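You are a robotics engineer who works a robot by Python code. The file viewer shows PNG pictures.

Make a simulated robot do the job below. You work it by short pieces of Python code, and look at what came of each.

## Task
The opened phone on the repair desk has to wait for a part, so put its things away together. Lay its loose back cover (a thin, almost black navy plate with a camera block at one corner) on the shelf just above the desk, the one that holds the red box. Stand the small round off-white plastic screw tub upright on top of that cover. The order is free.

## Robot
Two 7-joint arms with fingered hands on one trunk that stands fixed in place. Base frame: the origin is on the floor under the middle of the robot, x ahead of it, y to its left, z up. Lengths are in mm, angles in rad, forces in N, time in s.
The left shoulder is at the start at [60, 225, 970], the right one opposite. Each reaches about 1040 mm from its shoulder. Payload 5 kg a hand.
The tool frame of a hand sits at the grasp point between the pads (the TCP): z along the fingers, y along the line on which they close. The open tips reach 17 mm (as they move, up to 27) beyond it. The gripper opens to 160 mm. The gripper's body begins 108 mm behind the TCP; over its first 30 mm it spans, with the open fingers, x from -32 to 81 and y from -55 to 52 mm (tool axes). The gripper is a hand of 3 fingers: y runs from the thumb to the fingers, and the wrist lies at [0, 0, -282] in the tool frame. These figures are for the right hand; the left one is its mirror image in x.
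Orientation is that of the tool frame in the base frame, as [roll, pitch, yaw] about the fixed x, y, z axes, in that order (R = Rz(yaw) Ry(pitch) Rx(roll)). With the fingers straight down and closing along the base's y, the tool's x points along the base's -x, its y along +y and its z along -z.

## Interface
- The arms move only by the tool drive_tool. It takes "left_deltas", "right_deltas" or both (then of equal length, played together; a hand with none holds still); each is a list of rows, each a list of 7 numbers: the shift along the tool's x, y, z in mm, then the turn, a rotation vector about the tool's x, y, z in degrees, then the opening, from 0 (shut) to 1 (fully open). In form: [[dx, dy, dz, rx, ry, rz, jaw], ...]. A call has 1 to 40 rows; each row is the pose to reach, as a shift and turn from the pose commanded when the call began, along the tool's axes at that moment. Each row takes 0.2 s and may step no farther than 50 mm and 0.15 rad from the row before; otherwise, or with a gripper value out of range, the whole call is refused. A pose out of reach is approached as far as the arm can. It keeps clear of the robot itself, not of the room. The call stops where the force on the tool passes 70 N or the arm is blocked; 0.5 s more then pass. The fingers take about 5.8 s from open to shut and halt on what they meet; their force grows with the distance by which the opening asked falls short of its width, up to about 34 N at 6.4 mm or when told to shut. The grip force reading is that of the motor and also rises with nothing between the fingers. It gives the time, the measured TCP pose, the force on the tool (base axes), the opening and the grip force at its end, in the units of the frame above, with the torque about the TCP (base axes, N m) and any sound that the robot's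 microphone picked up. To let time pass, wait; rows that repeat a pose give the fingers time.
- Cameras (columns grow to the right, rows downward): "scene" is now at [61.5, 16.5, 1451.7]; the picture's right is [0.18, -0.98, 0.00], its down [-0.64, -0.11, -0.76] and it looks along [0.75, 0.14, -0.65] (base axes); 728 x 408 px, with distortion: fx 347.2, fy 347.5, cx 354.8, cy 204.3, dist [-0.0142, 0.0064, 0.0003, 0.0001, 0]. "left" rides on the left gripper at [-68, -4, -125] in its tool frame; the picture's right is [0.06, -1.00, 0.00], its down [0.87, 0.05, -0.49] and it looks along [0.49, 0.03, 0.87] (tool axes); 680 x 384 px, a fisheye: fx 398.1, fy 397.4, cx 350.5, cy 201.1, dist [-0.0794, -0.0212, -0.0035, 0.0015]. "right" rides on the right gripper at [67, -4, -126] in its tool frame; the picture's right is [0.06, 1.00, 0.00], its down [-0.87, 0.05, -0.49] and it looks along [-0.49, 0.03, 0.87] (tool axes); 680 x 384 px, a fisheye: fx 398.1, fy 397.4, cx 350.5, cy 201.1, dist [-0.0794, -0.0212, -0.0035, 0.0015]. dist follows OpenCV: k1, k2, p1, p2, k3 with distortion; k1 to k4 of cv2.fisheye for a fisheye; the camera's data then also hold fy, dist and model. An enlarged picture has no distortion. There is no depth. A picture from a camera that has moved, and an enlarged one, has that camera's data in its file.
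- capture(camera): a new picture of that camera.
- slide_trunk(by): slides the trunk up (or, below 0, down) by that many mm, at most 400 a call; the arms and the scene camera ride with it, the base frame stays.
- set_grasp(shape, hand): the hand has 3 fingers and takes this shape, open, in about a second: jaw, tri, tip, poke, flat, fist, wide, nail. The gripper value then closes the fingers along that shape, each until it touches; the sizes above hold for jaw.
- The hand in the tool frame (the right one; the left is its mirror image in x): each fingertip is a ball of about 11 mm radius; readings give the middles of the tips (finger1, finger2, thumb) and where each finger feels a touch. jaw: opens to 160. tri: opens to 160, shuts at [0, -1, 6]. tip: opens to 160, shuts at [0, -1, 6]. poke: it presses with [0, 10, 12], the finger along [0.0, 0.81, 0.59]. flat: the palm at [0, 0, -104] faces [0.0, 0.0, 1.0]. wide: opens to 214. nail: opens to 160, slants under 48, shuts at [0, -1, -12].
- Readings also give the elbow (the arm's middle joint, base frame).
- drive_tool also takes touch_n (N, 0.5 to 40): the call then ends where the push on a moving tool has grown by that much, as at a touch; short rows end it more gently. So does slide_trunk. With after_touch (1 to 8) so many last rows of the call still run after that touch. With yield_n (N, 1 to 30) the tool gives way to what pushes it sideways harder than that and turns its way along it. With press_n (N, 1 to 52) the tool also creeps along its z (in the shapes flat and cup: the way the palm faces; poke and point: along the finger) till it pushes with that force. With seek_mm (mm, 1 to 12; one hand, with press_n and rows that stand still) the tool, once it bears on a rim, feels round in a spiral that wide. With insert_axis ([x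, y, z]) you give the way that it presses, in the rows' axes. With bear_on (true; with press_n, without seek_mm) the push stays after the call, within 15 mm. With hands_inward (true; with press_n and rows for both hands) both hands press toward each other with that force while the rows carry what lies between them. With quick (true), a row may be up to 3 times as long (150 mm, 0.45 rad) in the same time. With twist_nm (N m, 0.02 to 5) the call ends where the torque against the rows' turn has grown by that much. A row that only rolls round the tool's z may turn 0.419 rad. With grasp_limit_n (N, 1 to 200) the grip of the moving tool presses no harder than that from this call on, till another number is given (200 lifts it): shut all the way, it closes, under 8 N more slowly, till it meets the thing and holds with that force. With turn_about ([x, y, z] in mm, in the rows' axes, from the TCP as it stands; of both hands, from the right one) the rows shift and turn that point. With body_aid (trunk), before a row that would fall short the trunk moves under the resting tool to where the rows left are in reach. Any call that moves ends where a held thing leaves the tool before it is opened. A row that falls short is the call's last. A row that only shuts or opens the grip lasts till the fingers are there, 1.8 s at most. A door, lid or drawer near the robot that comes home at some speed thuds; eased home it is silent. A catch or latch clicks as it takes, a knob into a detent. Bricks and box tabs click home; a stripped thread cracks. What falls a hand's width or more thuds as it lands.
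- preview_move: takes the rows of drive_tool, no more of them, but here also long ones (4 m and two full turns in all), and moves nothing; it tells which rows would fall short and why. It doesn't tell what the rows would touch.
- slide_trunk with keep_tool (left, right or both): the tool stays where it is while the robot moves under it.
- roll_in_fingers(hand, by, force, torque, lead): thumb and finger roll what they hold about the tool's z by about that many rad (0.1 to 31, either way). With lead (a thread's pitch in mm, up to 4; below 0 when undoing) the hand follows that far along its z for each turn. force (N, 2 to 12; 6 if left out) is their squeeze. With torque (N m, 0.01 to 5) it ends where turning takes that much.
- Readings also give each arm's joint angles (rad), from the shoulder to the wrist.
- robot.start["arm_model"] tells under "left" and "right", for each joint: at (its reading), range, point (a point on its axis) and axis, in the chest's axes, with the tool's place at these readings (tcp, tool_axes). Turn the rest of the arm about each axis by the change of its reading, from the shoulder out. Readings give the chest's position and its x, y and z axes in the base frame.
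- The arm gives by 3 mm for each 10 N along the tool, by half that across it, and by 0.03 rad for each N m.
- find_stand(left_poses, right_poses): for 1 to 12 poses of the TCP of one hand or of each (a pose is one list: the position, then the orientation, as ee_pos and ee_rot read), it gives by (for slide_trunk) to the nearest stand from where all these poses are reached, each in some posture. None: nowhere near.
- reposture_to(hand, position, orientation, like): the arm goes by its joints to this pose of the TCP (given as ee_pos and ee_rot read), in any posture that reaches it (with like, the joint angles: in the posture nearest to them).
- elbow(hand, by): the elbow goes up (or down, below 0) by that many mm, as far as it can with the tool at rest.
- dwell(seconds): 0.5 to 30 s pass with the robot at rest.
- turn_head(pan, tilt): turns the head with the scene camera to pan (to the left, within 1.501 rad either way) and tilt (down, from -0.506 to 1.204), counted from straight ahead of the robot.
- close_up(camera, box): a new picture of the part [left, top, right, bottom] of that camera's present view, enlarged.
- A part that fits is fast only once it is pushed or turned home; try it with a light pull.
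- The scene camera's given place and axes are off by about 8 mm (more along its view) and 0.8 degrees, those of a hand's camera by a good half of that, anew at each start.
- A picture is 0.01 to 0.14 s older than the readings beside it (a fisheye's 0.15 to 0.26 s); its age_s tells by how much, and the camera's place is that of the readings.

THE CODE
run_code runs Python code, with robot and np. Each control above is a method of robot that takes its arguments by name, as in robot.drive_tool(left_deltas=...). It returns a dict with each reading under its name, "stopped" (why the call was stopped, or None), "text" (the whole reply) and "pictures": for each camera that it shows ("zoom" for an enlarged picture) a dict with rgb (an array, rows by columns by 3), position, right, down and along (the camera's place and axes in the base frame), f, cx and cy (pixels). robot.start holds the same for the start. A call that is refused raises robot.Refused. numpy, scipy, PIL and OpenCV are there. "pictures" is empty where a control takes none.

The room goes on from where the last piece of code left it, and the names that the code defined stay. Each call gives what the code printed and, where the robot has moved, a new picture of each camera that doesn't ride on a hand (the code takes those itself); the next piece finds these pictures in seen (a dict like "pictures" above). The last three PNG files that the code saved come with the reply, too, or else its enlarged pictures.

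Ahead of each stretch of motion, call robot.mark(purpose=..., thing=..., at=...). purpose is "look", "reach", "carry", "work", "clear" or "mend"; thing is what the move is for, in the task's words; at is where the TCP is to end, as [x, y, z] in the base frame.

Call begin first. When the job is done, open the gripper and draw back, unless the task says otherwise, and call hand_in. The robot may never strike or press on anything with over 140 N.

Request:
begin()

```text
The code runs in /workdir/runs/start0.
t: 0.0
left_ee_pos: [540.1, 304.0, 1230.7]
left_ee_rot: [3.141, 0.002, 3.141]
left_wrist_force: [0.0, 0.6, 0.0]
left_moment: [-0.02, 0.03, 0.01]
left_grip_width: 159.8
left_finger_force: 0.1
left_shape: jaw
left_fingertips: [[-14.9, 90.7, 5.6], [15.3, 91.0, 6.5], [0.2, -92.4, 4.7]]
left_joint angles: [-0.363, 0.389, -0.258, 0.77, -1.45, 2.726, 0.401]
left_elbow: [238.8, 293.6, 1325.2]
right_ee_pos: [516.3, -127.3, 1240.4]
right_ee_rot: [3.141, 0.0, -3.14]
right_wrist_force: [0.0, -0.1, 0.7]
right_moment: [-0.01, 0.03, 0.02]
right_grip_width: 159.8
right_finger_force: 0.0
right_shape: jaw
right_fingertips: [[15.3, 90.0, 6.5], [-14.9, 90.6, 6.4], [-0.1, -92.2, 4.5]]
right_joint angles: [-0.621, 0.454, -0.138, 0.817, -1.464, 2.745, -2.37]
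right_elbow: [232.7, -235.0, 1334.5]
trunk travel left (down, up): [-358.0, 232.0]
chest position: [-0.3, 1.0, 967.7]
chest axes: [[1.0, -0.0002, -0.0001], [0.0002, 1.0, 0.0], [0.0001, 0.0, 1.0]]
head pan, tilt: [0.178, 0.702]
at 0 s; pictures: scene
```

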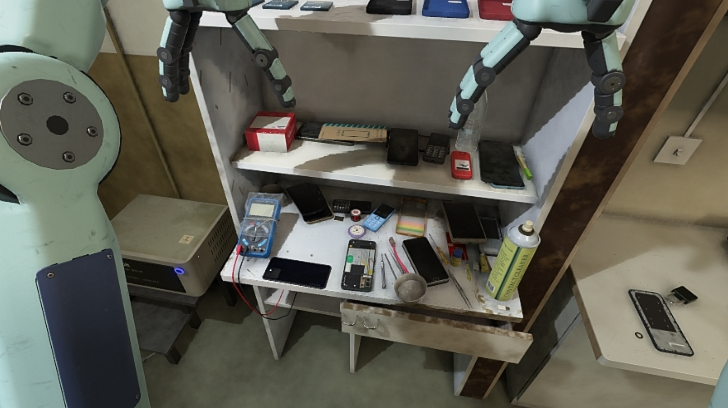

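```python
import os, json
from PIL import Image
print({k:(v if k not in('pictures',) else None) for k,v in robot.start.items()})
p=robot.start['pictures']['scene']
print({k:v for k,v in p.items() if k!='rgb'})
def save(pic,name): Image.fromarray(np.asarray(pic['rgb']).astype('uint8')).save(name)
z1=robot.close_up(camera='scene',box=[220,170,550,350])
z2=robot.close_up(camera='scene',box=[220,80,550,230])
print(z1['text'])
print({k:v for k,v in z1['pictures']['zoom'].items() if k!='rgb'}, z1['pictures']['zoom']['rgb'].shape)
save(z1['pictures']['zoom'],'z1.png');save(z2['pictures']['zoom'],'z2.png')
```

```text
{'stopped': None, 'text': 't: 0.0\nleft_ee_pos: [540.1, 304.0, 1230.7]\nleft_ee_rot: [3.141, 0.002, 3.141]\nleft_wrist_force: [0.0, 0.6, 0.0]\nleft_moment: [-0.02, 0.03, 0.01]\nleft_grip_width: 159.8\nleft_finger_force: 0.1\nleft_shape: jaw\nleft_fingertips: [[-14.9, 90.7, 5.6], [15.3, 91.0, 6.5], [0.2, -92.4, 4.7]]\nleft_joint angles: [-0.363, 0.389, -0.258, 0.77, -1.45, 2.726, 0.401]\nleft_elbow: [238.8, 293.6, 1325.2]\nright_ee_pos: [516.3, -127.3, 1240.4]\nright_ee_rot: [3.141, 0.0, -3.14]\nright_wrist_force: [0.0, -0.1, 0.7]\nright_moment: [-0.01, 0.03, 0.02]\nright_grip_width: 159.8\nright_finger_force: 0.0\nright_shape: jaw\nright_fingertips: [[15.3, 90.0, 6.5], [-14.9, 90.6, 6.4], [-0.1, -92.2, 4.5]]\nright_joint angles: [-0.621, 0.454, -0.138, 0.817, -1.464, 2.745, -2.37]\nright_elbow: [232.7, -235.0, 1334.5]\ntrunk travel left (down, up): [-358.0, 232.0]\nchest position: [-0.3, 1.0, 967.7]\nchest axes: [[1.0, -0.0002, -0.0001], [0.0002, 1.0, 0.0], [0.0001, 0.0, 1.0]]\nhead pan, tilt: [0.178, 0.702]', 't': 0.0, 'left_ee_pos': [540.1, 304.0, 1230.7], 'left_ee_rot': [3.141, 0.002, 3.141], 'left_wrist_force': [0.0, 0.6, 0.0], 'left_moment': [-0.02, 0.03, 0.01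], 'left_grip_width': 159.8, 'left_finger_force': 0.1, 'left_shape': 'jaw', 'left_fingertips': [[-14.9, 90.7, 5.6], [15.3, 91.0, 6.5], [0.2, -92.4, 4.7]], 'left_joint angles': [-0.363, 0.389, -0.258, 0.77, -1.45, 2.726, 0.401], 'left_elbow': [238.8, 293.6, 1325.2], 'right_ee_pos': [516.3, -127.3, 1240.4], 'right_ee_rot': [3.141, 0.0, -3.14], 'right_wrist_force': [0.0, -0.1, 0.7], 'right_moment': [-0.01, 0.03, 0.02], 'right_grip_width': 159.8, 'right_finger_force': 0.0, 'right_shape': 'jaw', 'right_fingertips': [[15.3, 90.0, 6.5], [-14.9, 90.6, 6.4], [-0.1, -92.2, 4.5]], 'right_joint angles': [-0.621, 0.454, -0.138, 0.817, -1.464, 2.745, -2.37], 'right_elbow': [232.7, -235.0, 1334.5], 'trunk travel left (down, up)': [-358.0, 232.0], 'chest position': [-0.3, 1.0, 967.7], 'chest axes': [[1.0, -0.0002, -0.0001], [0.0002, 1.0, 0.0], [0.0001, 0.0, 1.0]], 'head pan, tilt': [0.178, 0.702], 'pictures': None, 'arm_model': {'left': {'at': [-0.36216, 0.38921, -0.25761, 0.76986, -1.45019, 2.72533, 0.40143], 'range': [[-2.25147, 2.25147], [-1.46608, 2.05949], [-2.56563, 2.56563], [0.03491, 2.56563], [-2.86234, 2.86234], [-2.86234, 2.86234], [-3.00197, 3.00197]], 'point': [[59.9, 166.2, -160.3], [59.9, 224.8, 0.1], [102.7, 247.8, 110.4], [238.5, 293.7, 355.4], [324.0, 304.2, 438.3], [540.2, 303.7, 543.1], [540.2, 303.7, 473.1]], 'axis': [[-0.0001, 0.3429, 0.9394], [0.3544, 0.8784, -0.3206], [-0.3548, -0.1909, -0.9153], [0.1222, 0.9611, -0.2478], [-0.8999, 0.002, -0.436], [-0.7972, 0.3386, 0.4998], [-0.0004, 0.0001, 1.0]], 'slides': [False, False, False, False, False, False, False], 'tcp': [540.3, 303.7, 261.4], 'tool_axes': [[-1.0, 0.0002, -0.0004], [0.0002, 1.0, -0.0001], [0.0004, -0.0001, -1.0]]}, 'right': {'at': [-0.62151, 0.45396, -0.13736, 0.81699, -1.46503, 2.74575, -2.37051], 'range':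 [[-2.25147, 2.25147], [-1.46608, 2.05949], [-2.56563, 2.56563], [0.03491, 2.56563], [-2.86234, 2.86234], [-2.86234, 2.86234], [-3.00197, 3.00197]], 'point': [[59.9, -166.3, -160.4], [59.9, -224.9, 0.1], [102.9, -233.1, 112.4], [234.4, -231.7, 363.9], [316.9, -209.3, 447.5], [516.3, -127.4, 553.7], [516.3, -127.4, 483.7]], 'axis': [[0.0001, 0.3429, -0.9394], [-0.5823, 0.7637, 0.2788], [0.3564, -0.0684, 0.9318], [-0.4767, 0.8445, 0.2443], [0.8298, 0.3405, 0.4421], [0.6213, 0.6035, -0.4998], [0.0003, 0.0004, -1.0]], 'slides': [False, False, False, False, False, False, False], 'tcp': [516.4, -127.3, 272.0], 'tool_axes': [[-1.0, 0.0003, -0.0003], [0.0003, 1.0, 0.0004], [0.0003, 0.0004, -1.0]]}}}
{'position': array([  61.5,   16.5, 1451.7]), 'right': array([ 0.1771, -0.9842,  0.    ]), 'down': array([-0.6357, -0.1144, -0.7634]), 'along': array([ 0.7514,  0.1352, -0.6459]), 'f': 347.2, 'cx': 354.8, 'cy': 204.3, 'fy': 347.5, 'dist': array([-0.0142,  0.0064,  0.0003,  0.0001,  0.    ]), 'model': 'radial', 'age_s': 0.028}
2.20 times; it has an f, cx and cy of its own
{'position': array([  61.5,   16.5, 1451.7]), 'right': array([ 0.1771, -0.9842,  0.    ]), 'down': array([-0.6357, -0.1144, -0.7634]), 'along': array([ 0.7514,  0.1352, -0.6459]), 'f': 762.5, 'cx': 297.0, 'cy': 81.5, 'age_s': 0.028} (409, 728, 3)
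at 0 s; pictures: z1.png, z2.png
```

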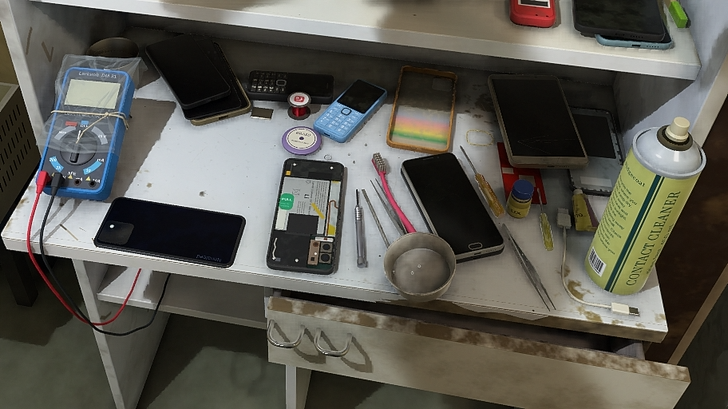

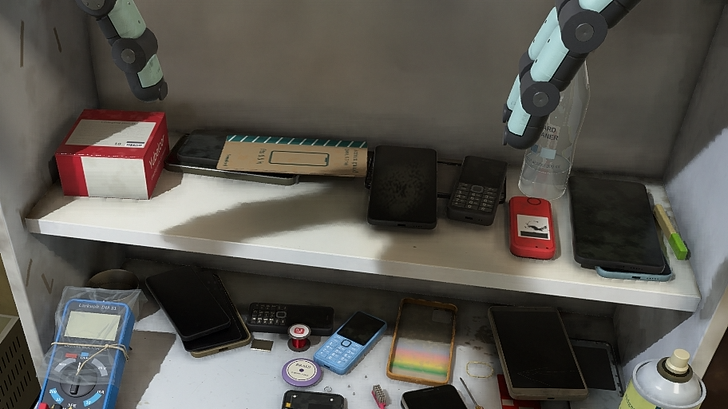

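```python
a=robot.close_up(camera='scene',box=[250,240,370,308])['pictures']['zoom']
b=robot.close_up(camera='scene',box=[355,250,475,318])['pictures']['zoom']
L0=robot.capture(camera='left')['pictures']['left']; R0=robot.capture(camera='right')['pictures']['right']
S0=robot.capture(camera='scene')['pictures']['scene']
print({k:v for k,v in L0.items() if k!='rgb'});print({k:v for k,v in R0.items() if k!='rgb'})
save(a,'a.png');save(b,'b.png')
Image.fromarray(np.vstack([L0['rgb'],R0['rgb']]).astype('uint8')).save('c.png')
```

```text
{'position': array([ 607.4,  299.4, 1356.1]), 'right': array([-0.0654, -0.9978, -0.001 ]), 'down': array([-0.8687,  0.0565,  0.4921]), 'along': array([-0.491 ,  0.033 , -0.8706]), 'f': 398.1, 'cx': 350.5, 'cy': 201.1, 'fy': 397.4, 'dist': array([-0.0794, -0.0212, -0.0035,  0.0015]), 'model': 'fisheye', 'age_s': 0.24}
{'position': array([ 448.6, -132.2, 1368.1]), 'right': array([-6.100e-02,  9.981e-01,  7.000e-04]), 'down': array([0.8687, 0.0528, 0.4926]), 'along': array([ 0.4916,  0.0306, -0.8703]), 'f': 398.1, 'cx': 350.5, 'cy': 201.1, 'fy': 397.4, 'dist': array([-0.0794, -0.0212, -0.0035,  0.0015]), 'model': 'fisheye', 'age_s': 0.19}
at 0 s; pictures: a.png, b.png, c.png
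```

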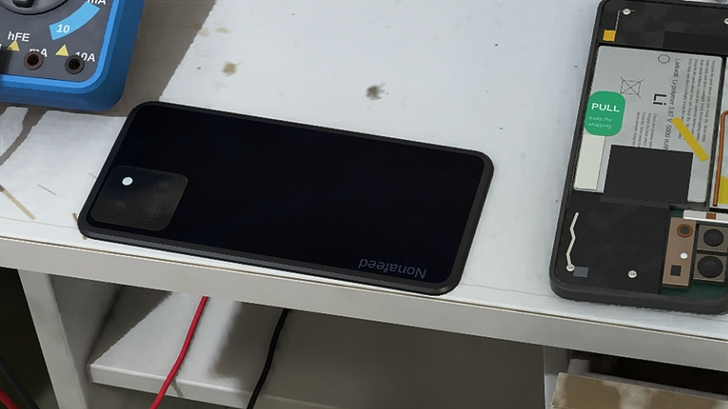

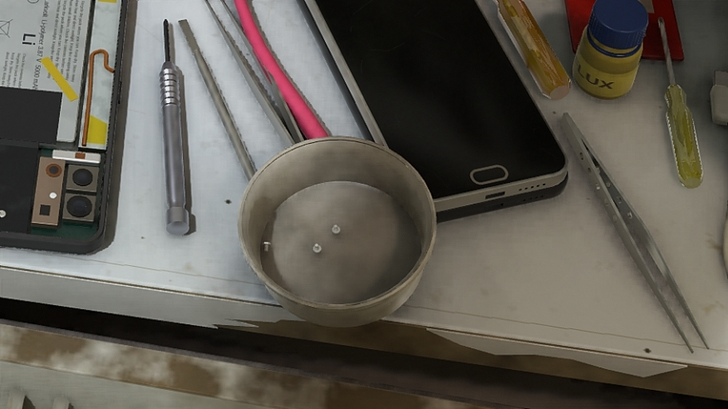

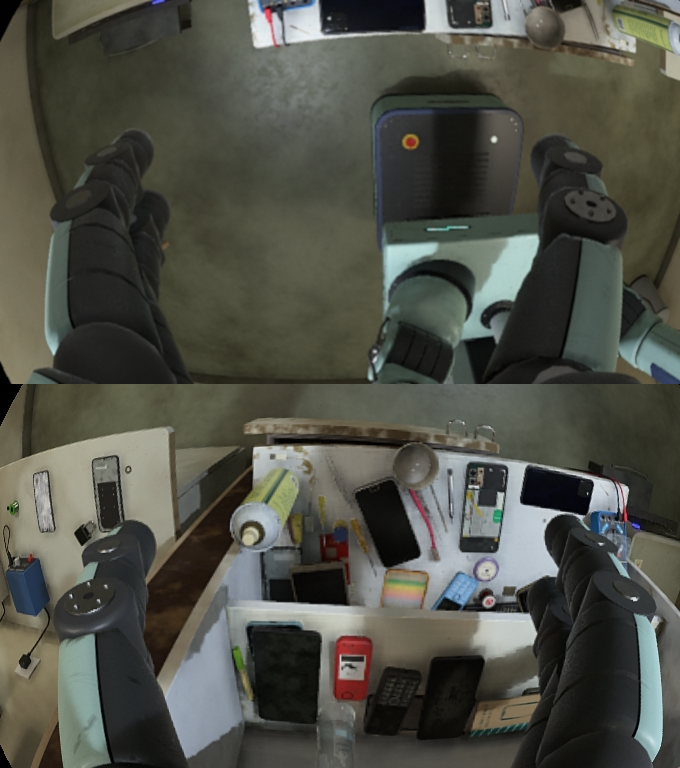

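```python
import cv2
from scipy.spatial.transform import Rotation as Rot
def ray(p,u,v):
    fx=p['f'];fy=p.get('fy',fx)
    K=np.array([[fx,0,p['cx']],[0,fy,p['cy']],[0,0,1.]])
    pt=np.array([[[u,v]]],float)
    if p.get('model')=='fisheye': n=cv2.fisheye.undistortPoints(pt,K,np.array(p['dist'],float))[0,0]
    elif 'dist' in p: n=cv2.undistortPoints(pt,K,np.array(p['dist'],float))[0,0]
    else: n=[(u-p['cx'])/fx,(v-p['cy'])/fy]
    d=n[0]*np.array(p['right'])+n[1]*np.array(p['down'])+np.array(p['along'])
    return np.array(p['position'],float),d/np.linalg.norm(d)
def proj(p,X):
    X=np.atleast_2d(np.array(X,float))-np.array(p['position'])
    c=np.stack([X@np.array(p['right']),X@np.array(p['down']),X@np.array(p['along'])],1)
    fx=p['f'];fy=p.get('fy',fx)
    K=np.array([[fx,0,p['cx']],[0,fy,p['cy']],[0,0,1.]])
    if p.get('model')=='fisheye': return cv2.fisheye.projectPoints(c[:,None],np.zeros(3),np.zeros(3),K,np.array(p['dist'],float))[0][:,0]
    return cv2.projectPoints(c,np.zeros(3),np.zeros(3),K,np.array(p.get('dist',np.zeros(5)),float))[0][:,0]
def tri(*obs):
    A=np.zeros((3,3));b=np.zeros(3);rs=[]
    for p,u,v in obs:
        o,d=ray(p,u,v);M=np.eye(3)-np.outer(d,d);A+=M;b+=M@o;rs.append((o,M))
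    X=np.linalg.solve(A,b)
    return X.round(1),[round(float(np.linalg.norm(M@(X-o))),1) for o,M in rs]
def onz(p,u,v,z):
    o,d=ray(p,u,v);return (o+d*(z-o[2])/d[2]).round(1)
Ra=robot.close_up(camera='right',box=[450,55,650,168])['pictures']['zoom']
Rb=robot.close_up(camera='right',box=[330,40,510,142])['pictures']['zoom']
La=robot.close_up(camera='left',box=[300,0,510,118])['pictures']['zoom']
save(Ra,'a.png');save(Rb,'b.png');save(La,'c.png')
```

```text
at 0 s; pictures: a.png, b.png, c.png
```

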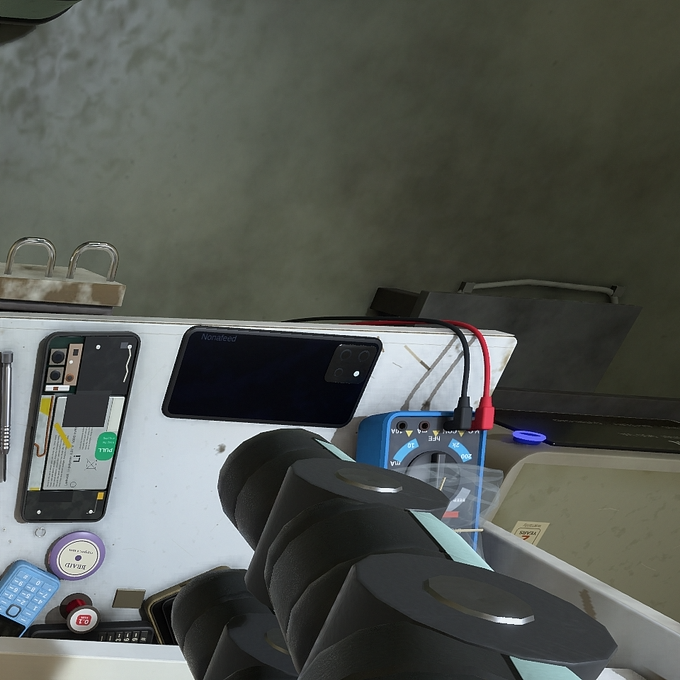

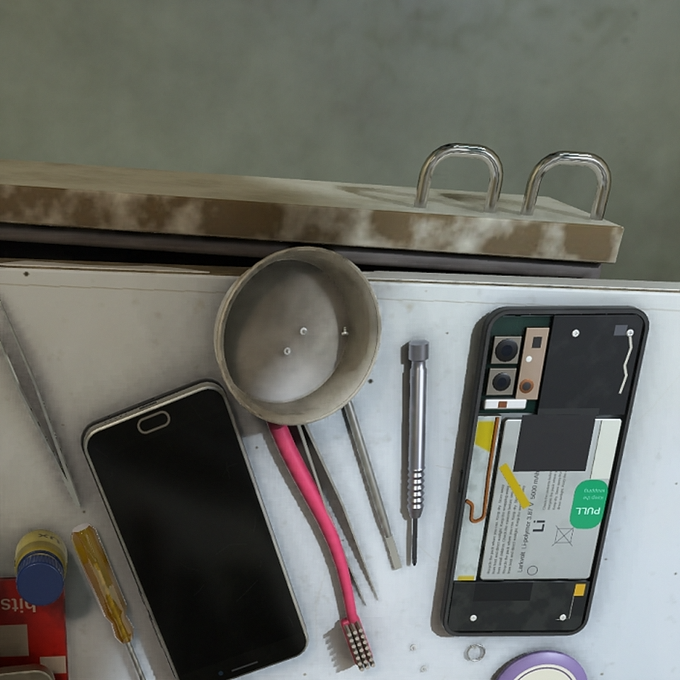

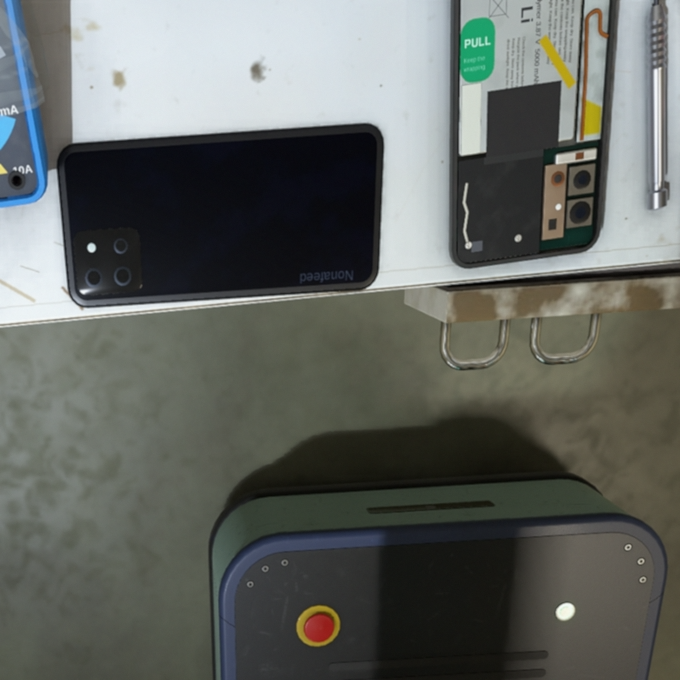

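```python
for q in (a,b,Ra,Rb,La): print({k:v for k,v in q.items() if k!='rgb'})
Sa,Sb=a,b
print('flash',tri((Sa,127,181),(Ra,356.5,374),(La,91,247)), tri((Ra,356.5,374),(La,91,247)),tri((Sa,127,181),(La,91,247)))
print('screw1',tri((Sa,632,273),(Rb,576,333),(La,518,238)),tri((Rb,576,333),(La,518,238)),tri((Sa,632,273),(La,518,238)))
print('screw2',tri((Sa,570,268),(Rb,630,333),(La,468,245)),tri((Rb,630,333),(La,468,245)))
print('stain',tri((Sa,374,92),(Ra,220,451),(La,257,70)))
print('tubscrew',tri((Sb,317,247),(Rb,304,331)),tri((Sb,336,229),(Rb,287,351)))
print('dot',tri((Sb,648,350),(Rb,26,273)),tri((Sb,227,201),(Rb,371,381)))
```

```text
{'position': array([  61.5,   16.5, 1451.7]), 'right': array([ 0.1771, -0.9842,  0.    ]), 'down': array([-0.6357, -0.1144, -0.7634]), 'along': array([ 0.7514,  0.1352, -0.6459]), 'f': 2082.3, 'cx': 633.1, 'cy': -214.2, 'age_s': 0.028}
{'position': array([  61.5,   16.5, 1451.7]), 'right': array([ 0.1771, -0.9842,  0.    ]), 'down': array([-0.6357, -0.1144, -0.7634]), 'along': array([ 0.7514,  0.1352, -0.6459]), 'f': 2079.7, 'cx': 2.5, 'cy': -273.7, 'age_s': 0.028}
{'position': array([ 448.6, -132.2, 1368.1]), 'right': array([-6.100e-02,  9.981e-01,  7.000e-04]), 'down': array([0.8687, 0.0528, 0.4926]), 'along': array([ 0.4916,  0.0306, -0.8703]), 'f': 752.7, 'cx': -193.9, 'cy': 585.7, 'age_s': 0.19}
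{'position': array([ 448.6, -132.2, 1368.1]), 'right': array([-6.100e-02,  9.981e-01,  7.000e-04]), 'down': array([0.8687, 0.0528, 0.4926]), 'along': array([ 0.4916,  0.0306, -0.8703]), 'f': 1298.7, 'cx': 71.8, 'cy': 744.8, 'age_s': 0.19}
{'position': array([ 607.4,  299.4, 1356.1]), 'right': array([-0.0654, -0.9978, -0.001 ]), 'down': array([-0.8687,  0.0565,  0.4921]), 'along': array([-0.491 ,  0.033 , -0.8706]), 'f': 1065.1, 'cx': 153.1, 'cy': 786.7, 'age_s': 0.24}
flash (array([579.8, 330.7, 746.8]), [4.6, 6.6, 3.4]) (array([578.6, 335.1, 734.7]), [2.9, 2.9]) (array([582.8, 331.6, 749.3]), [1.9, 1.9])
screw1 (array([570.5, 112.2, 747.1]), [5.6, 5.4, 4.2]) (array([569.1, 114. , 736.8]), [2.2, 2.2]) (array([573.6, 112.8, 747.6]), [4.0, 4.0])
screw2 (array([568.9, 137.5, 746.8]), [5.3, 5.4, 4.0]) (array([567.5, 139.5, 736.8]), [2.2, 2.2])
stain (array([651.5, 243.5, 741.3]), [4.9, 5.0, 3.6])
tubscrew (array([568.5, -18.8, 765.6]), [0.7, 0.7]) (array([577.5, -25.5, 766.9]), [0.6, 0.6])
dot (array([ 552.8, -146.4,  753.8]), [0.3, 0.3]) (array([591.3,  18. , 756.1]), [1.1, 1.1])
at 0 s; pictures: none, as the robot has not moved
```

```python
Sc=robot.close_up(camera='scene',box=[220,95,400,197])['pictures']['zoom']
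Sd=robot.close_up(camera='scene',box=[370,110,550,212])['pictures']['zoom']
Rc=robot.close_up(camera='right',box=[210,190,560,384])['pictures']['zoom']
save(Sc,'a.png');save(Sd,'b.png');save(Rc,'c.png')
```

```text
at 0 s; pictures: a.png, b.png, c.png
```

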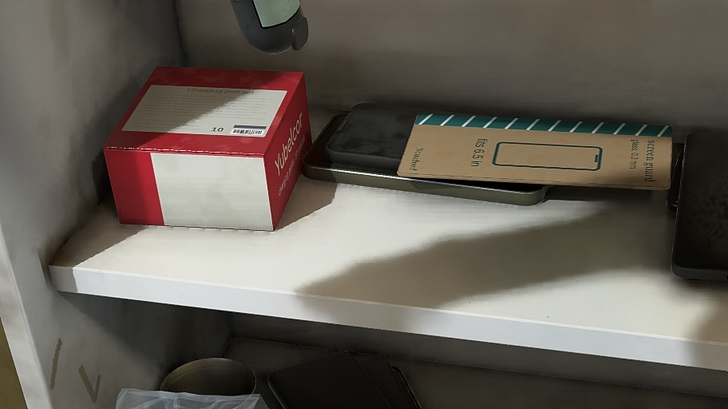

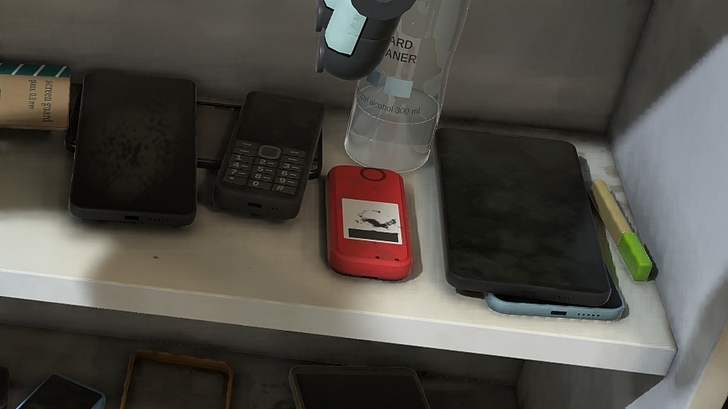

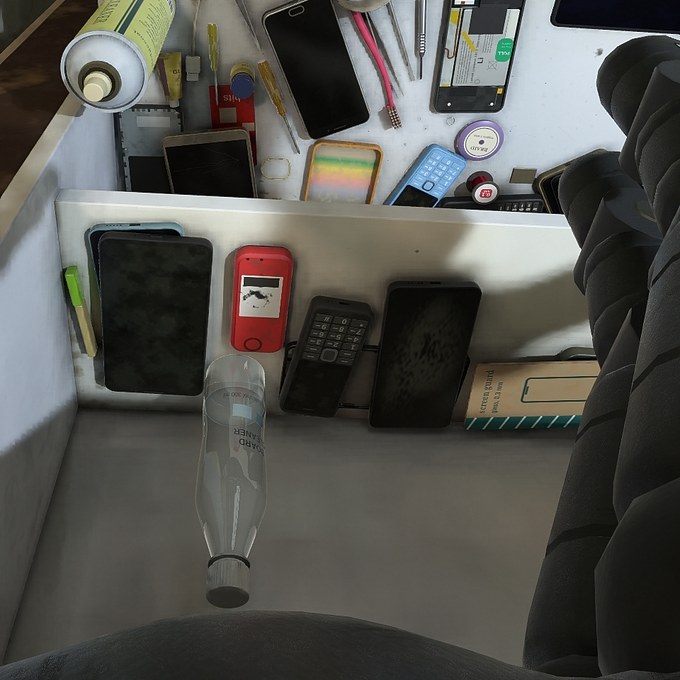

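```python
print('spot',tri((Sd,156,257),(Rc,417,251)))
print('corner',tri((Sd,676,349),(Rc,56,203)), 'low',tri((Sd,667,376),(Rc,58,189)))
print('red dot',tri((Sd,378,258),(Rc,266,258)),tri((Sd,373,174),(Rc,253,344)))
print('guard',tri((Sd,70,66),(Rc,465,430)))
Se=robot.close_up(camera='scene',box=[150,0,430,157])['pictures']['zoom']
Sf=robot.close_up(camera='scene',box=[400,0,680,157])['pictures']['zoom']
save(Se,'a.png');save(Sf,'b.png')
im=Image.fromarray(S0['rgb'].astype('uint8')).resize((1456,816),Image.LANCZOS);im.save('c.png')
```

```text
spot (array([736. ,  10.4, 982.6]), [0.9, 0.9])
corner (array([ 711.8, -270.8,  975. ]), [3.0, 3.0]) low (array([ 712. , -273.6,  955.6]), [1.8, 1.8])
red dot (array([ 733.2, -109.8, 1001.3]), [2.1, 2.1]) (array([ 822.5, -113.1, 1001. ]), [0.7, 0.7])
guard (array([ 910.7,   80.9, 1008.1]), [1.7, 1.7])
at 0 s; pictures: a.png, b.png, c.png
```

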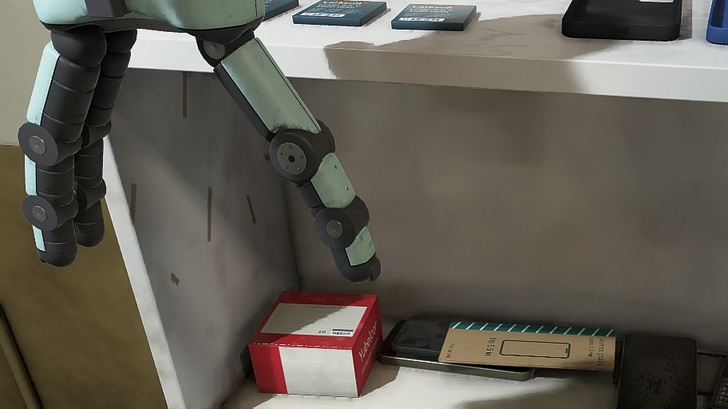

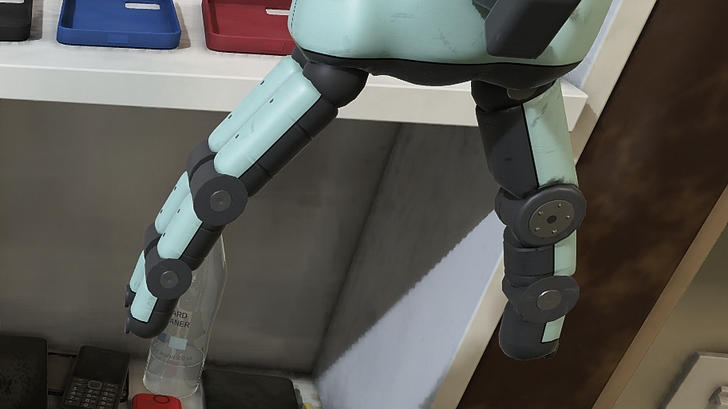

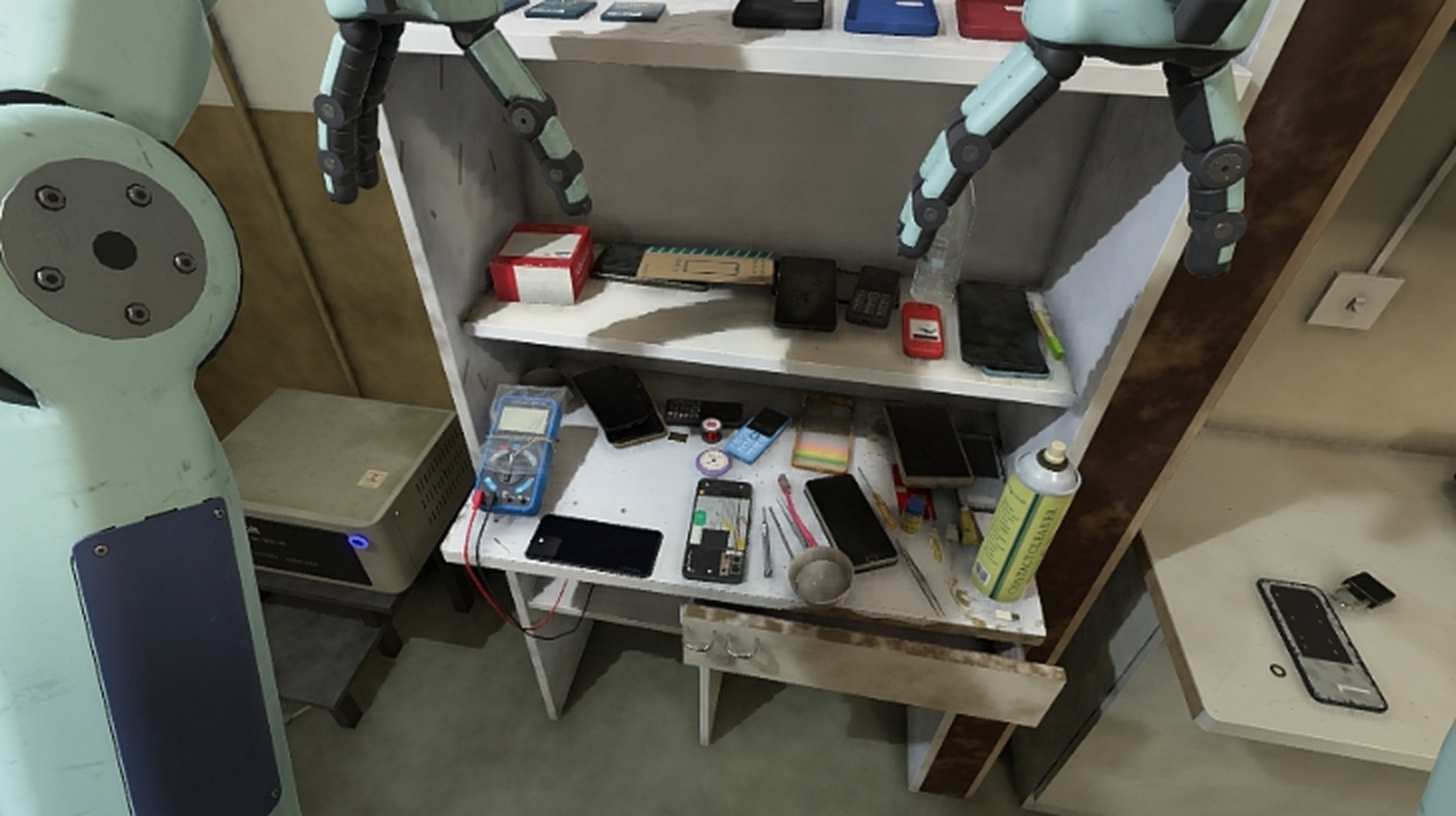

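```python
from scipy.optimize import least_squares
def tag(p,c,Rt=None):
    p['cam']=c; return p
for q in (S0,Sa,Sb,Sc,Sd,Se,Sf): tag(q,'scene')
for q in (R0,Ra,Rb,Rc): tag(q,'right')
for q in (L0,La): tag(q,'left')
CAL={'scene':np.zeros(6),'right':np.zeros(6),'left':np.zeros(6)}
def cor(p,cal=None):
    c=(cal or CAL)[p['cam']]
    B=np.stack([p['right'],p['down'],p['along']],1)
    q=dict(p); q['position']=np.array(p['position'])+B@c[:3]
    B2=B@Rot.from_rotvec(np.radians(c[3:])).as_matrix()
    q['right'],q['down'],q['along']=B2.T
    return q
OBS={'flash':[(Sa,127,181),(Ra,356.5,374),(La,91,247)],
'scr1':[(Sa,632,273),(Rb,576,333),(La,518,238)],
'scr2':[(Sa,570,268),(Rb,630,333),(La,468,245)],
'scr3':[(Sa,626,11),(Rb,563,617)],
'fl2':[(Sa,684,255),(Rb,529,358),(La,558,206)],
'D_stain':[(Sa,374,92),(Ra,220,451),(La,257,70)],
'ts1':[(Sb,317,247),(Rb,304,331)],'ts2':[(Sb,336,229),(Rb,287,351)],
'D_dot1':[(Sb,648,350),(Rb,26,273)],'D_dot2':[(Sb,227,201),(Rb,371,381)],
'S_spot':[(Sd,156,257),(Rc,417,251)],'S_corner':[(Sd,676,349),(Rc,56,203)],
'rd1':[(Sd,378,258),(Rc,266,258)],'rd2':[(Sd,373,174),(Rc,253,344)],'guard':[(Sd,70,66),(Rc,465,430)]}
KNOWN=[]
def ba(OBS,KNOWN=[],zd=None,zs=None):
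    names=list(OBS)
    X0=np.concatenate([np.zeros(18),[745,975]]+[tri(*OBS[n])[0] for n in names])
    def res(x):
        cal={'scene':x[:6],'right':x[6:12],'left':x[12:18]}
        r=[x[:3]/np.array([4,4,7]),x[3:6]/0.5,x[6:9]/2.7,x[9:12]/0.28,x[12:15]/2.7,x[15:18]/0.28]
        for i,n in enumerate(names):
            X=x[20+3*i:23+3*i]
            for p,u,v in OBS[n]:
                r.append((proj(cor(p,cal),X)[0]-[u,v])/1.5)
            if n[:2]=='D_': r.append([(X[2]-x[18])/0.3])
            if n[:2]=='S_': r.append([(X[2]-x[19])/0.5])
        for p,u,v,X,s in KNOWN: r.append((proj(cor(p,cal),X)[0]-[u,v])/s)
        if zd: r.append([(x[18]-zd)/0.7])
        if zs: r.append([(x[19]-zs)/0.7])
        return np.concatenate(r)
    s=least_squares(res,X0)
    x=s.x
    cov=np.linalg.inv(s.jac.T@s.jac); sd=np.sqrt(np.diag(cov))
    CAL.update({'scene':x[:6],'right':x[6:12],'left':x[12:18]})
    print('cost',s.cost,{k:v.round(2) for k,v in CAL.items()},'desk',x[18].round(1),sd[18].round(1),'shelf',x[19].round(1),sd[19].round(1))
    P={n:x[20+3*i:23+3*i] for i,n in enumerate(names)}
    for i,n in enumerate(names): print(n,P[n].round(1),sd[20+3*i:23+3*i].round(1))
    return x[18],x[19],P
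zd,zs,P=ba(OBS)
C=cor
print('shelf front',onz(C(Sc),49,265,zs),onz(C(Sc),727,343,zs),onz(C(Sd),676,349,zs))
print('box base',onz(C(Sc),120,224,zs),onz(C(Sc),274,231,zs),onz(C(Sc),303,172,zs))
print('olive',onz(C(Sc),305,178,zs),onz(C(Sc),535,205,zs),'guard',onz(C(Sc),397,177,zs+20),onz(C(Sc),668,190,zs+20))
print('black',onz(C(Sc),672,275,zs),onz(C(Sc),672,268,zs+10))
print('back wall',onz(C(Sd),607,138,zs))
print('cover La',[onz(C(La),u,v,zd+2) for u,v in [(57,145),(384,123),(378,288),(70,307)]])
print('cover Sa',[onz(C(Sa),u,v,zd+2) for u,v in [(137,99),(498,154),(452,294),(73,233)]])
print('desk edge',onz(C(La),0,326,zd),onz(C(La),400,287,zd),onz(C(Sa),0,237,zd),onz(C(Sa),727,341,zd))
def onx(p,u,v,x):
    o,d=ray(p,u,v);return (o+d*(x-o[0])/d[0]).round(1)
for x in (660,690,712): print('upper shelf',onx(C(Se),400,52,x),onx(C(Se),400,82,x),onx(C(Sf),587,95,x))
```

```text
cost 8.249939244524297 {'scene': array([-4.13,  2.64,  4.55, -0.35, -0.1 , -0.47]), 'right': array([-1.45,  0.58,  2.33, -0.1 ,  0.11,  0.22]), 'left': array([ 0.53,  2.49, -2.15, -0.14,  0.16,  0.03])} desk 736.3 6.8 shelf 960.8 5.3
flash [578.5 332.6 740.4] [3.1 3.7 6.9]
scr1 [568.8 112.3 744.6] [2.9 2.6 6.6]
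scr2 [567.3 137.7 743.8] [2.9 2.7 6.6]
scr3 [712.1 141.8 744.1] [3.9 2.9 7.2]
fl2 [581.9  93.2 744. ] [3.  2.6 6.6]
D_stain [650.  244.5 736.3] [3.3 3.2 6.8]
ts1 [574.7 -15.3 747.1] [3.  2.6 6.7]
ts2 [583.9 -22.2 748.2] [3.1 2.7 6.7]
D_dot1 [ 558.5 -145.9  736.3] [3.  3.3 6.8]
D_dot2 [598.3  22.4 736.3] [3.1 2.6 6.8]
S_spot [754.2  16.8 960.8] [4.3 2.6 5.2]
S_corner [ 722.6 -272.8  960.7] [4.4 4.1 5.3]
rd1 [ 751.7 -108.5  979.9] [4.9 2.9 5.5]
rd2 [ 850.8 -112.   975.2] [6.7 3.1 6.2]
guard [941.7  91.9 983.2] [7.2 3.2 6. ]
shelf front [725.7 458.3 960.8] [724.9  32.9 960.8] [ 722.1 -272.7  960.8]
box base [779.6 434.4 960.8] [790.7 332.9 960.8] [867.1 338.2 960.8]
olive [859.5 334.3 960.8] [855.1 172.4 960.8] guard [839.7 262.3 980.8] [857.5  84.5 980.8]
black [789.5  72.7 960.8] [782.2  72.5 970.8]
back wall [ 952.2 -274.5  960.8]
cover La [array([625. , 344.8, 738.3]), array([623.8, 182.2, 738.3]), array([549.4, 182.2, 738.3]), array([550.8, 345.9, 738.3])]
cover Sa [array([624.2, 346.2, 738.3]), array([624. , 181.6, 738.3]), array([549.8, 183.1, 738.3]), array([549.8, 346. , 738.3])]
desk edge [543.7 384.8 736.3] [549.  170.2 736.3] [543.5 376.  736.3] [549.9  70.  736.3]
upper shelf [ 660.   216.6 1308.4] [ 660.   218.2 1291. ] [ 660.  -265.8 1309.2]
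upper shelf [ 690.   226.4 1301.5] [ 690.   228.1 1283.2] [ 690.  -280.2 1302.3]
upper shelf [ 712.   233.6 1296.4] [ 712.   235.4 1277.4] [ 712.  -290.8 1297.2]
at 0 s; pictures: none, as the robot has not moved
```

```python
AM=robot.start['arm_model']
ST=dict(robot.start)
def pose(h): return np.array(ST[h+'_ee_pos'],float),Rot.from_euler('xyz',ST[h+'_ee_rot']).as_matrix()
def fk(h,q,chest=None):
    m=AM[h];chest=np.array(ST['chest position']) if chest is None else chest
    R=np.eye(3);t=np.zeros(3);pts=[]
    for i in range(7):
        p=np.array(m['point'][i]);ax=np.array(m['axis'][i]);ax=ax/np.linalg.norm(ax)
        pts.append(R@p+t+chest)
        Ri=Rot.from_rotvec(ax*(q[i]-m['at'][i])).as_matrix()
        t=t+R@(p-Ri@p);R=R@Ri
    return R@np.array(m['tcp'])+t+chest,R@np.array(m['tool_axes']).T,np.array(pts)
def Rside(pitch,yaw=0):  # fingers on top, pointing ahead, pitched down
    R1=np.array([[0,1,0],[0,0,1],[1,0,0.]]).T
    return Rot.from_euler('z',yaw,degrees=True).as_matrix()@Rot.from_euler('y',pitch,degrees=True).as_matrix()@R1
def Rtilt(t,yaw=0):
    R0_=np.diag([-1,1,-1.])
    return Rot.from_euler('z',yaw,degrees=True).as_matrix()@Rot.from_euler('y',-t,degrees=True).as_matrix()@R0_
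def eul(R): return Rot.from_matrix(R).as_euler('xyz').tolist()
def row(p0,R0_,p,R,g):
    return [*(R0_.T@(np.array(p)-p0)).tolist(),*np.degrees(Rot.from_matrix(R0_.T@R).as_rotvec()).tolist(),float(g)]
p0,Rr=pose('left')
for yaw in (0,-15,-30):
    W=[([500,270,850],Rside(35,yaw)),([560,264,715],Rside(25,yaw)),([528,264,738],Rside(0,yaw)),([520,264,850],Rside(0,yaw)),([600,220,990],Rside(0,yaw)),([705,200,965],Rside(0,yaw))]
    r=robot.preview_move(left_deltas=[row(p0,Rr,p,R,0.5) for p,R in W])
    print(yaw,r['text'])
    print(robot.find_stand(left_poses=[list(p)+eul(R) for p,R in W])['text'])
p0,Rr=pose('right')
for t,yaw in ((40,0),(45,20)):
    W=[([520,-30,850],Rtilt(t,yaw)),([575,-15,765],Rtilt(t,yaw)),([575,50,1020],Rtilt(t,yaw)),([770,200,990],Rtilt(t,yaw))]
    r=robot.preview_move(right_deltas=[row(p0,Rr,p,R,0.5) for p,R in W]);print(r['text'])
print(r)
```

```text
0 left hand would fall short: row 1, 2, 3, 4, 5, 6 (row 1: joint 4 at its end (1 is at the shoulder); short by 76.0 mm and 0.349 rad; another posture of the arm reaches the last pose; with body_aid the robot looks for a place from which the rows are in reach)
left fingertips at the last pose, as now bent (base frame): [[711.0, 185.0, 1056.0], [711.0, 215.0, 1056.0], [710.0, 200.0, 873.0]]
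by: None
-15 left hand would fall short: row 1, 2, 3, 4, 5, 6 (row 1: joint 4 at its end (1 is at the shoulder); short by 74.0 mm and 0.384 rad; another posture of the arm reaches the last pose; with body_aid the robot looks for a place from which the rows are in reach)
left fingertips at the last pose, as now bent (base frame): [[707.0, 184.0, 1056.0], [715.0, 213.0, 1056.0], [710.0, 198.0, 873.0]]
by: None
-30 left hand would fall short: row 1 (row 1: joint 4 at its end (1 is at the shoulder); short by 35.0 mm and 0.192 rad; another posture of the arm reaches the last pose; with body_aid the robot looks for a place from which the rows are in reach)
left fingertips at the last pose, as now bent (base frame): [[703.0, 184.0, 1056.0], [718.0, 210.0, 1056.0], [709.0, 197.0, 873.0]]
by: 100.0
right hand would fall short: row 4 (row 4: the arm would meet the other arm; short by 88.0 mm and 0.0 rad; the last pose is in reach with the trunk moved by 50.0 mm; with body_aid the robot looks for a place from which the rows are in reach)
right fingertips at the last pose, as now bent (base frame): [[764.0, 289.0, 976.0], [787.0, 289.0, 995.0], [774.0, 107.0, 987.0]]
every row is in reach
right fingertips at the last pose, as now bent (base frame): [[735.0, 282.0, 975.0], [755.0, 289.0, 997.0], [805.0, 114.0, 988.0]]
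{'stopped': None, 'text': 'every row is in reach\nright fingertips at the last pose, as now bent (base frame): [[735.0, 282.0, 975.0], [755.0, 289.0, 997.0], [805.0, 114.0, 988.0]]', 'every row is in reach': '', 'right fingertips at the last pose, as now bent (base frame)': [[735.0, 282.0, 975.0], [755.0, 289.0, 997.0], [805.0, 114.0, 988.0]], 'pictures': {}}
at 0 s; pictures: scene
```

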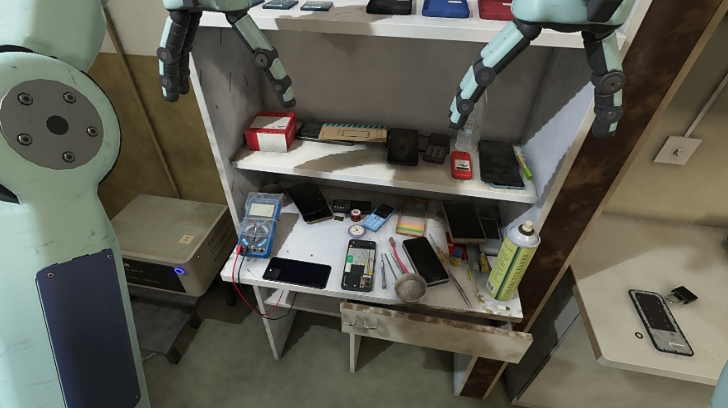

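```python
def ik(h,p,R,q0,dz=0,wq=3.0):
    rg=np.array(AM[h]['range']);chest=np.array([0,0.5,969+dz])
    def res(q):
        t,Rq,pts=fk(h,q,chest)
        return np.concatenate([t-p,300*Rot.from_matrix(Rq@R.T).as_rotvec(),wq*(q-q0)])
    s=least_squares(res,np.clip(q0,rg[:,0]+.031,rg[:,1]-.031),bounds=(rg[:,0]+.03,rg[:,1]-.03))
    t,Rq,pts=fk(h,s.x,chest)
    return s.x,np.linalg.norm(s.fun[:6]),pts
from scipy.spatial.transform import Slerp
def follow(h,W,dz=0,n=8):
    q=np.array(ST[h+'_joint angles']);p,R=pose(h);p=p+[0,0,dz]
    for p1,R1 in W:
        sl=Slerp([0,1],Rot.from_matrix([R,R1]));em=0
        for s in np.linspace(0,1,n+1)[1:]:
            q,e,pts=ik(h,p+(np.array(p1)-p)*s,sl(s).as_matrix(),q,dz);em=max(em,e)
        p,R=np.array(p1,float),R1
        print('  ',p1,q.round(2),'err',round(em,1),'elbow',pts[3].round(),'wrist',pts[5].round())
def Wc(yaw): return [([540,264,800],Rside(40,yaw)),([560,264,715],Rside(30,yaw)),([528,264,738],Rside(0,yaw)),([540,264,850],Rside(0,yaw)),([630,220,990],Rside(0,yaw)),([705,200,965],Rside(0,yaw))]
for h,yaw,dz in (('left',0,200),('left',-15,200),('right',0,0),('right',20,0)):
    print(h,yaw,dz);follow(h,Wc(yaw),dz)
for yaw in (0,-10,-20): print(yaw,robot.find_stand(left_poses=[list(p)+eul(R) for p,R in Wc(yaw)])['text'])
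p0,Rr=pose('right')
for yaw in (0,10,20,30):
    print(yaw,robot.preview_move(right_deltas=[row(p0,Rr,p,R,0.5) for p,R in Wc(yaw)])['text'],robot.find_stand(right_poses=[list(p)+eul(R) for p,R in Wc(yaw)])['text'])
```

```text
left 0 200
   [540, 264, 800] [ 1.53  1.57  1.25  2.37 -2.83  1.18  0.6 ] err 77.6 elbow [ 113.  597. 1021.] wrist [ 365.  346. 1020.]
   [560, 264, 715] [ 1.87  2.03  1.15  2.14 -2.83  0.69  0.14] err 85.1 elbow [-12. 486. 869.] wrist [325. 372. 859.]
   [528, 264, 738] [ 1.85  2.03  0.66  2.01 -1.24 -0.88 -0.97] err 94.5 elbow [-14. 474. 860.] wrist [246. 264. 738.]
   [540, 264, 850] [ 1.81  1.94  0.77  2.31 -0.84 -0.93 -1.32] err 0.0 elbow [ -1. 505. 884.] wrist [258. 264. 850.]
   [630, 220, 990] [ 1.41  1.97  1.17  2.43 -0.17 -1.27 -1.64] err 0.0 elbow [153. 499. 887.] wrist [348. 220. 990.]
   [705, 200, 965] [ 1.25  2.01  1.24  2.19 -0.21 -1.19 -1.6 ] err 0.0 elbow [209. 472. 887.] wrist [423. 200. 965.]
left -15 200
   [540, 264, 800] [ 1.71  1.89  1.31  2.37 -2.83  1.18  0.06] err 25.7 elbow [ 45. 536. 912.] wrist [340. 351. 984.]
   [560, 264, 715] [ 1.84  2.03  1.12  2.14 -2.83  0.67  0.03] err 26.1 elbow [ -1. 487. 868.] wrist [330. 358. 856.]
   [528, 264, 738] [ 1.84  1.91  0.74  1.96 -1.64 -0.6  -0.62] err 26.6 elbow [-12. 512. 894.] wrist [256. 337. 738.]
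   [540, 264, 850] [ 1.83  1.8   0.86  2.25 -1.1  -0.54 -1.11] err 0.0 elbow [-10. 543. 931.] wrist [268. 337. 850.]
   [630, 220, 990] [ 1.42  1.6   1.1   2.38 -0.3  -0.92 -1.34] err 0.0 elbow [ 153.  583. 1007.] wrist [358. 293. 990.]
   [705, 200, 965] [ 1.26  1.67  1.13  2.16 -0.33 -0.86 -1.32] err 0.0 elbow [214. 552. 990.] wrist [433. 273. 965.]
right 0 0
   [540, 264, 800] [-1.49  1.19 -0.61  1.71 -1.09  0.51  1.86] err 0.1 elbow [ 113.   94. 1211.] wrist [324. 264. 981.]
   [560, 264, 715] [-1.65  1.58 -0.82  1.68 -1.14  0.31  2.34] err 0.0 elbow [  56.  164. 1077.] wrist [316. 264. 856.]
   [528, 264, 738] [-1.97  2.01 -0.94  1.65 -1.11  0.61  2.59] err 0.0 elbow [-49. 159. 906.] wrist [246. 264. 738.]
   [540, 264, 850] [-1.97  1.84 -1.07  1.77 -1.17  0.48  2.55] err 0.0 elbow [-57. 162. 978.] wrist [258. 264. 850.]
   [630, 220, 990] [-1.83  1.81 -1.44  1.81 -1.29  0.08  2.74] err 0.0 elbow [  -3.  172. 1009.] wrist [348. 220. 990.]
   [705, 200, 965] [-1.65  2.03 -1.64  1.7  -1.06 -0.14  2.8 ] err 0.0 elbow [ 70. 177. 929.] wrist [423. 200. 965.]
right 20 0
   [540, 264, 800] [-1.6   1.22 -0.84  1.92 -0.05 -0.13  0.95] err 0.1 elbow [  79.  100. 1208.] wrist [337. 190. 981.]
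   [560, 264, 715] [-1.67  1.59 -0.9   1.91  0.28 -0.45  1.12] err 0.0 elbow [  53.  165. 1077.] wrist [331. 181. 856.]
   [528, 264, 738] [-1.99  2.03 -0.91  1.92  1.25 -0.69  0.92] err 0.0 elbow [-55. 155. 896.] wrist [263. 168. 738.]
   [540, 264, 850] [-1.93  1.78 -1.02  2.04  0.98 -0.72  0.95] err 0.0 elbow [ -47.  164. 1001.] wrist [275. 168. 850.]
   [630, 220, 990] [-1.7   1.44 -1.19  2.04  0.57 -0.8   0.97] err 0.0 elbow [  44.  140. 1142.] wrist [365. 124. 990.]
   [705, 200, 965] [-1.5   1.48 -1.18  1.91  0.54 -0.88  1.01] err 0.0 elbow [ 126.  141. 1126.] wrist [440. 104. 965.]
0 by: 200.0
-10 by: 200.0
-20 by: 100.0
0 right hand would fall short: row 3 (row 3: the arm would meet the other arm; short by 37.0 mm and 0.559 rad; another posture of the arm reaches the last pose; with body_aid the robot looks for a place from which the rows are in reach)
right fingertips at the last pose, as now bent (base frame): [[713.0, 215.0, 1056.0], [713.0, 185.0, 1056.0], [711.0, 200.0, 874.0]] by: 0.0
10 right hand would fall short: row 3 (row 3: the arm would meet the other arm; short by 10.0 mm and 0.14 rad; another posture of the arm reaches the last pose; with body_aid the robot looks for a place from which the rows are in reach)
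right fingertips at the last pose, as now bent (base frame): [[710.0, 216.0, 1056.0], [715.0, 186.0, 1056.0], [711.0, 200.0, 874.0]] by: 0.0
20 right hand would fall short: row 6 (row 6: joint 5, 7 at its end (1 is at the shoulder); short by 62.0 mm and 0.017 rad; another posture of the arm reaches the last pose; with body_aid the robot looks for a place from which the rows are in reach)
right fingertips at the last pose, as now bent (base frame): [[707.0, 216.0, 1056.0], [717.0, 188.0, 1056.0], [711.0, 201.0, 874.0]] by: 0.0
30 every row is in reach
right fingertips at the last pose, as now bent (base frame): [[704.0, 216.0, 1056.0], [719.0, 190.0, 1056.0], [710.0, 202.0, 874.0]] by: 0.0
at 0 s; pictures: scene
```

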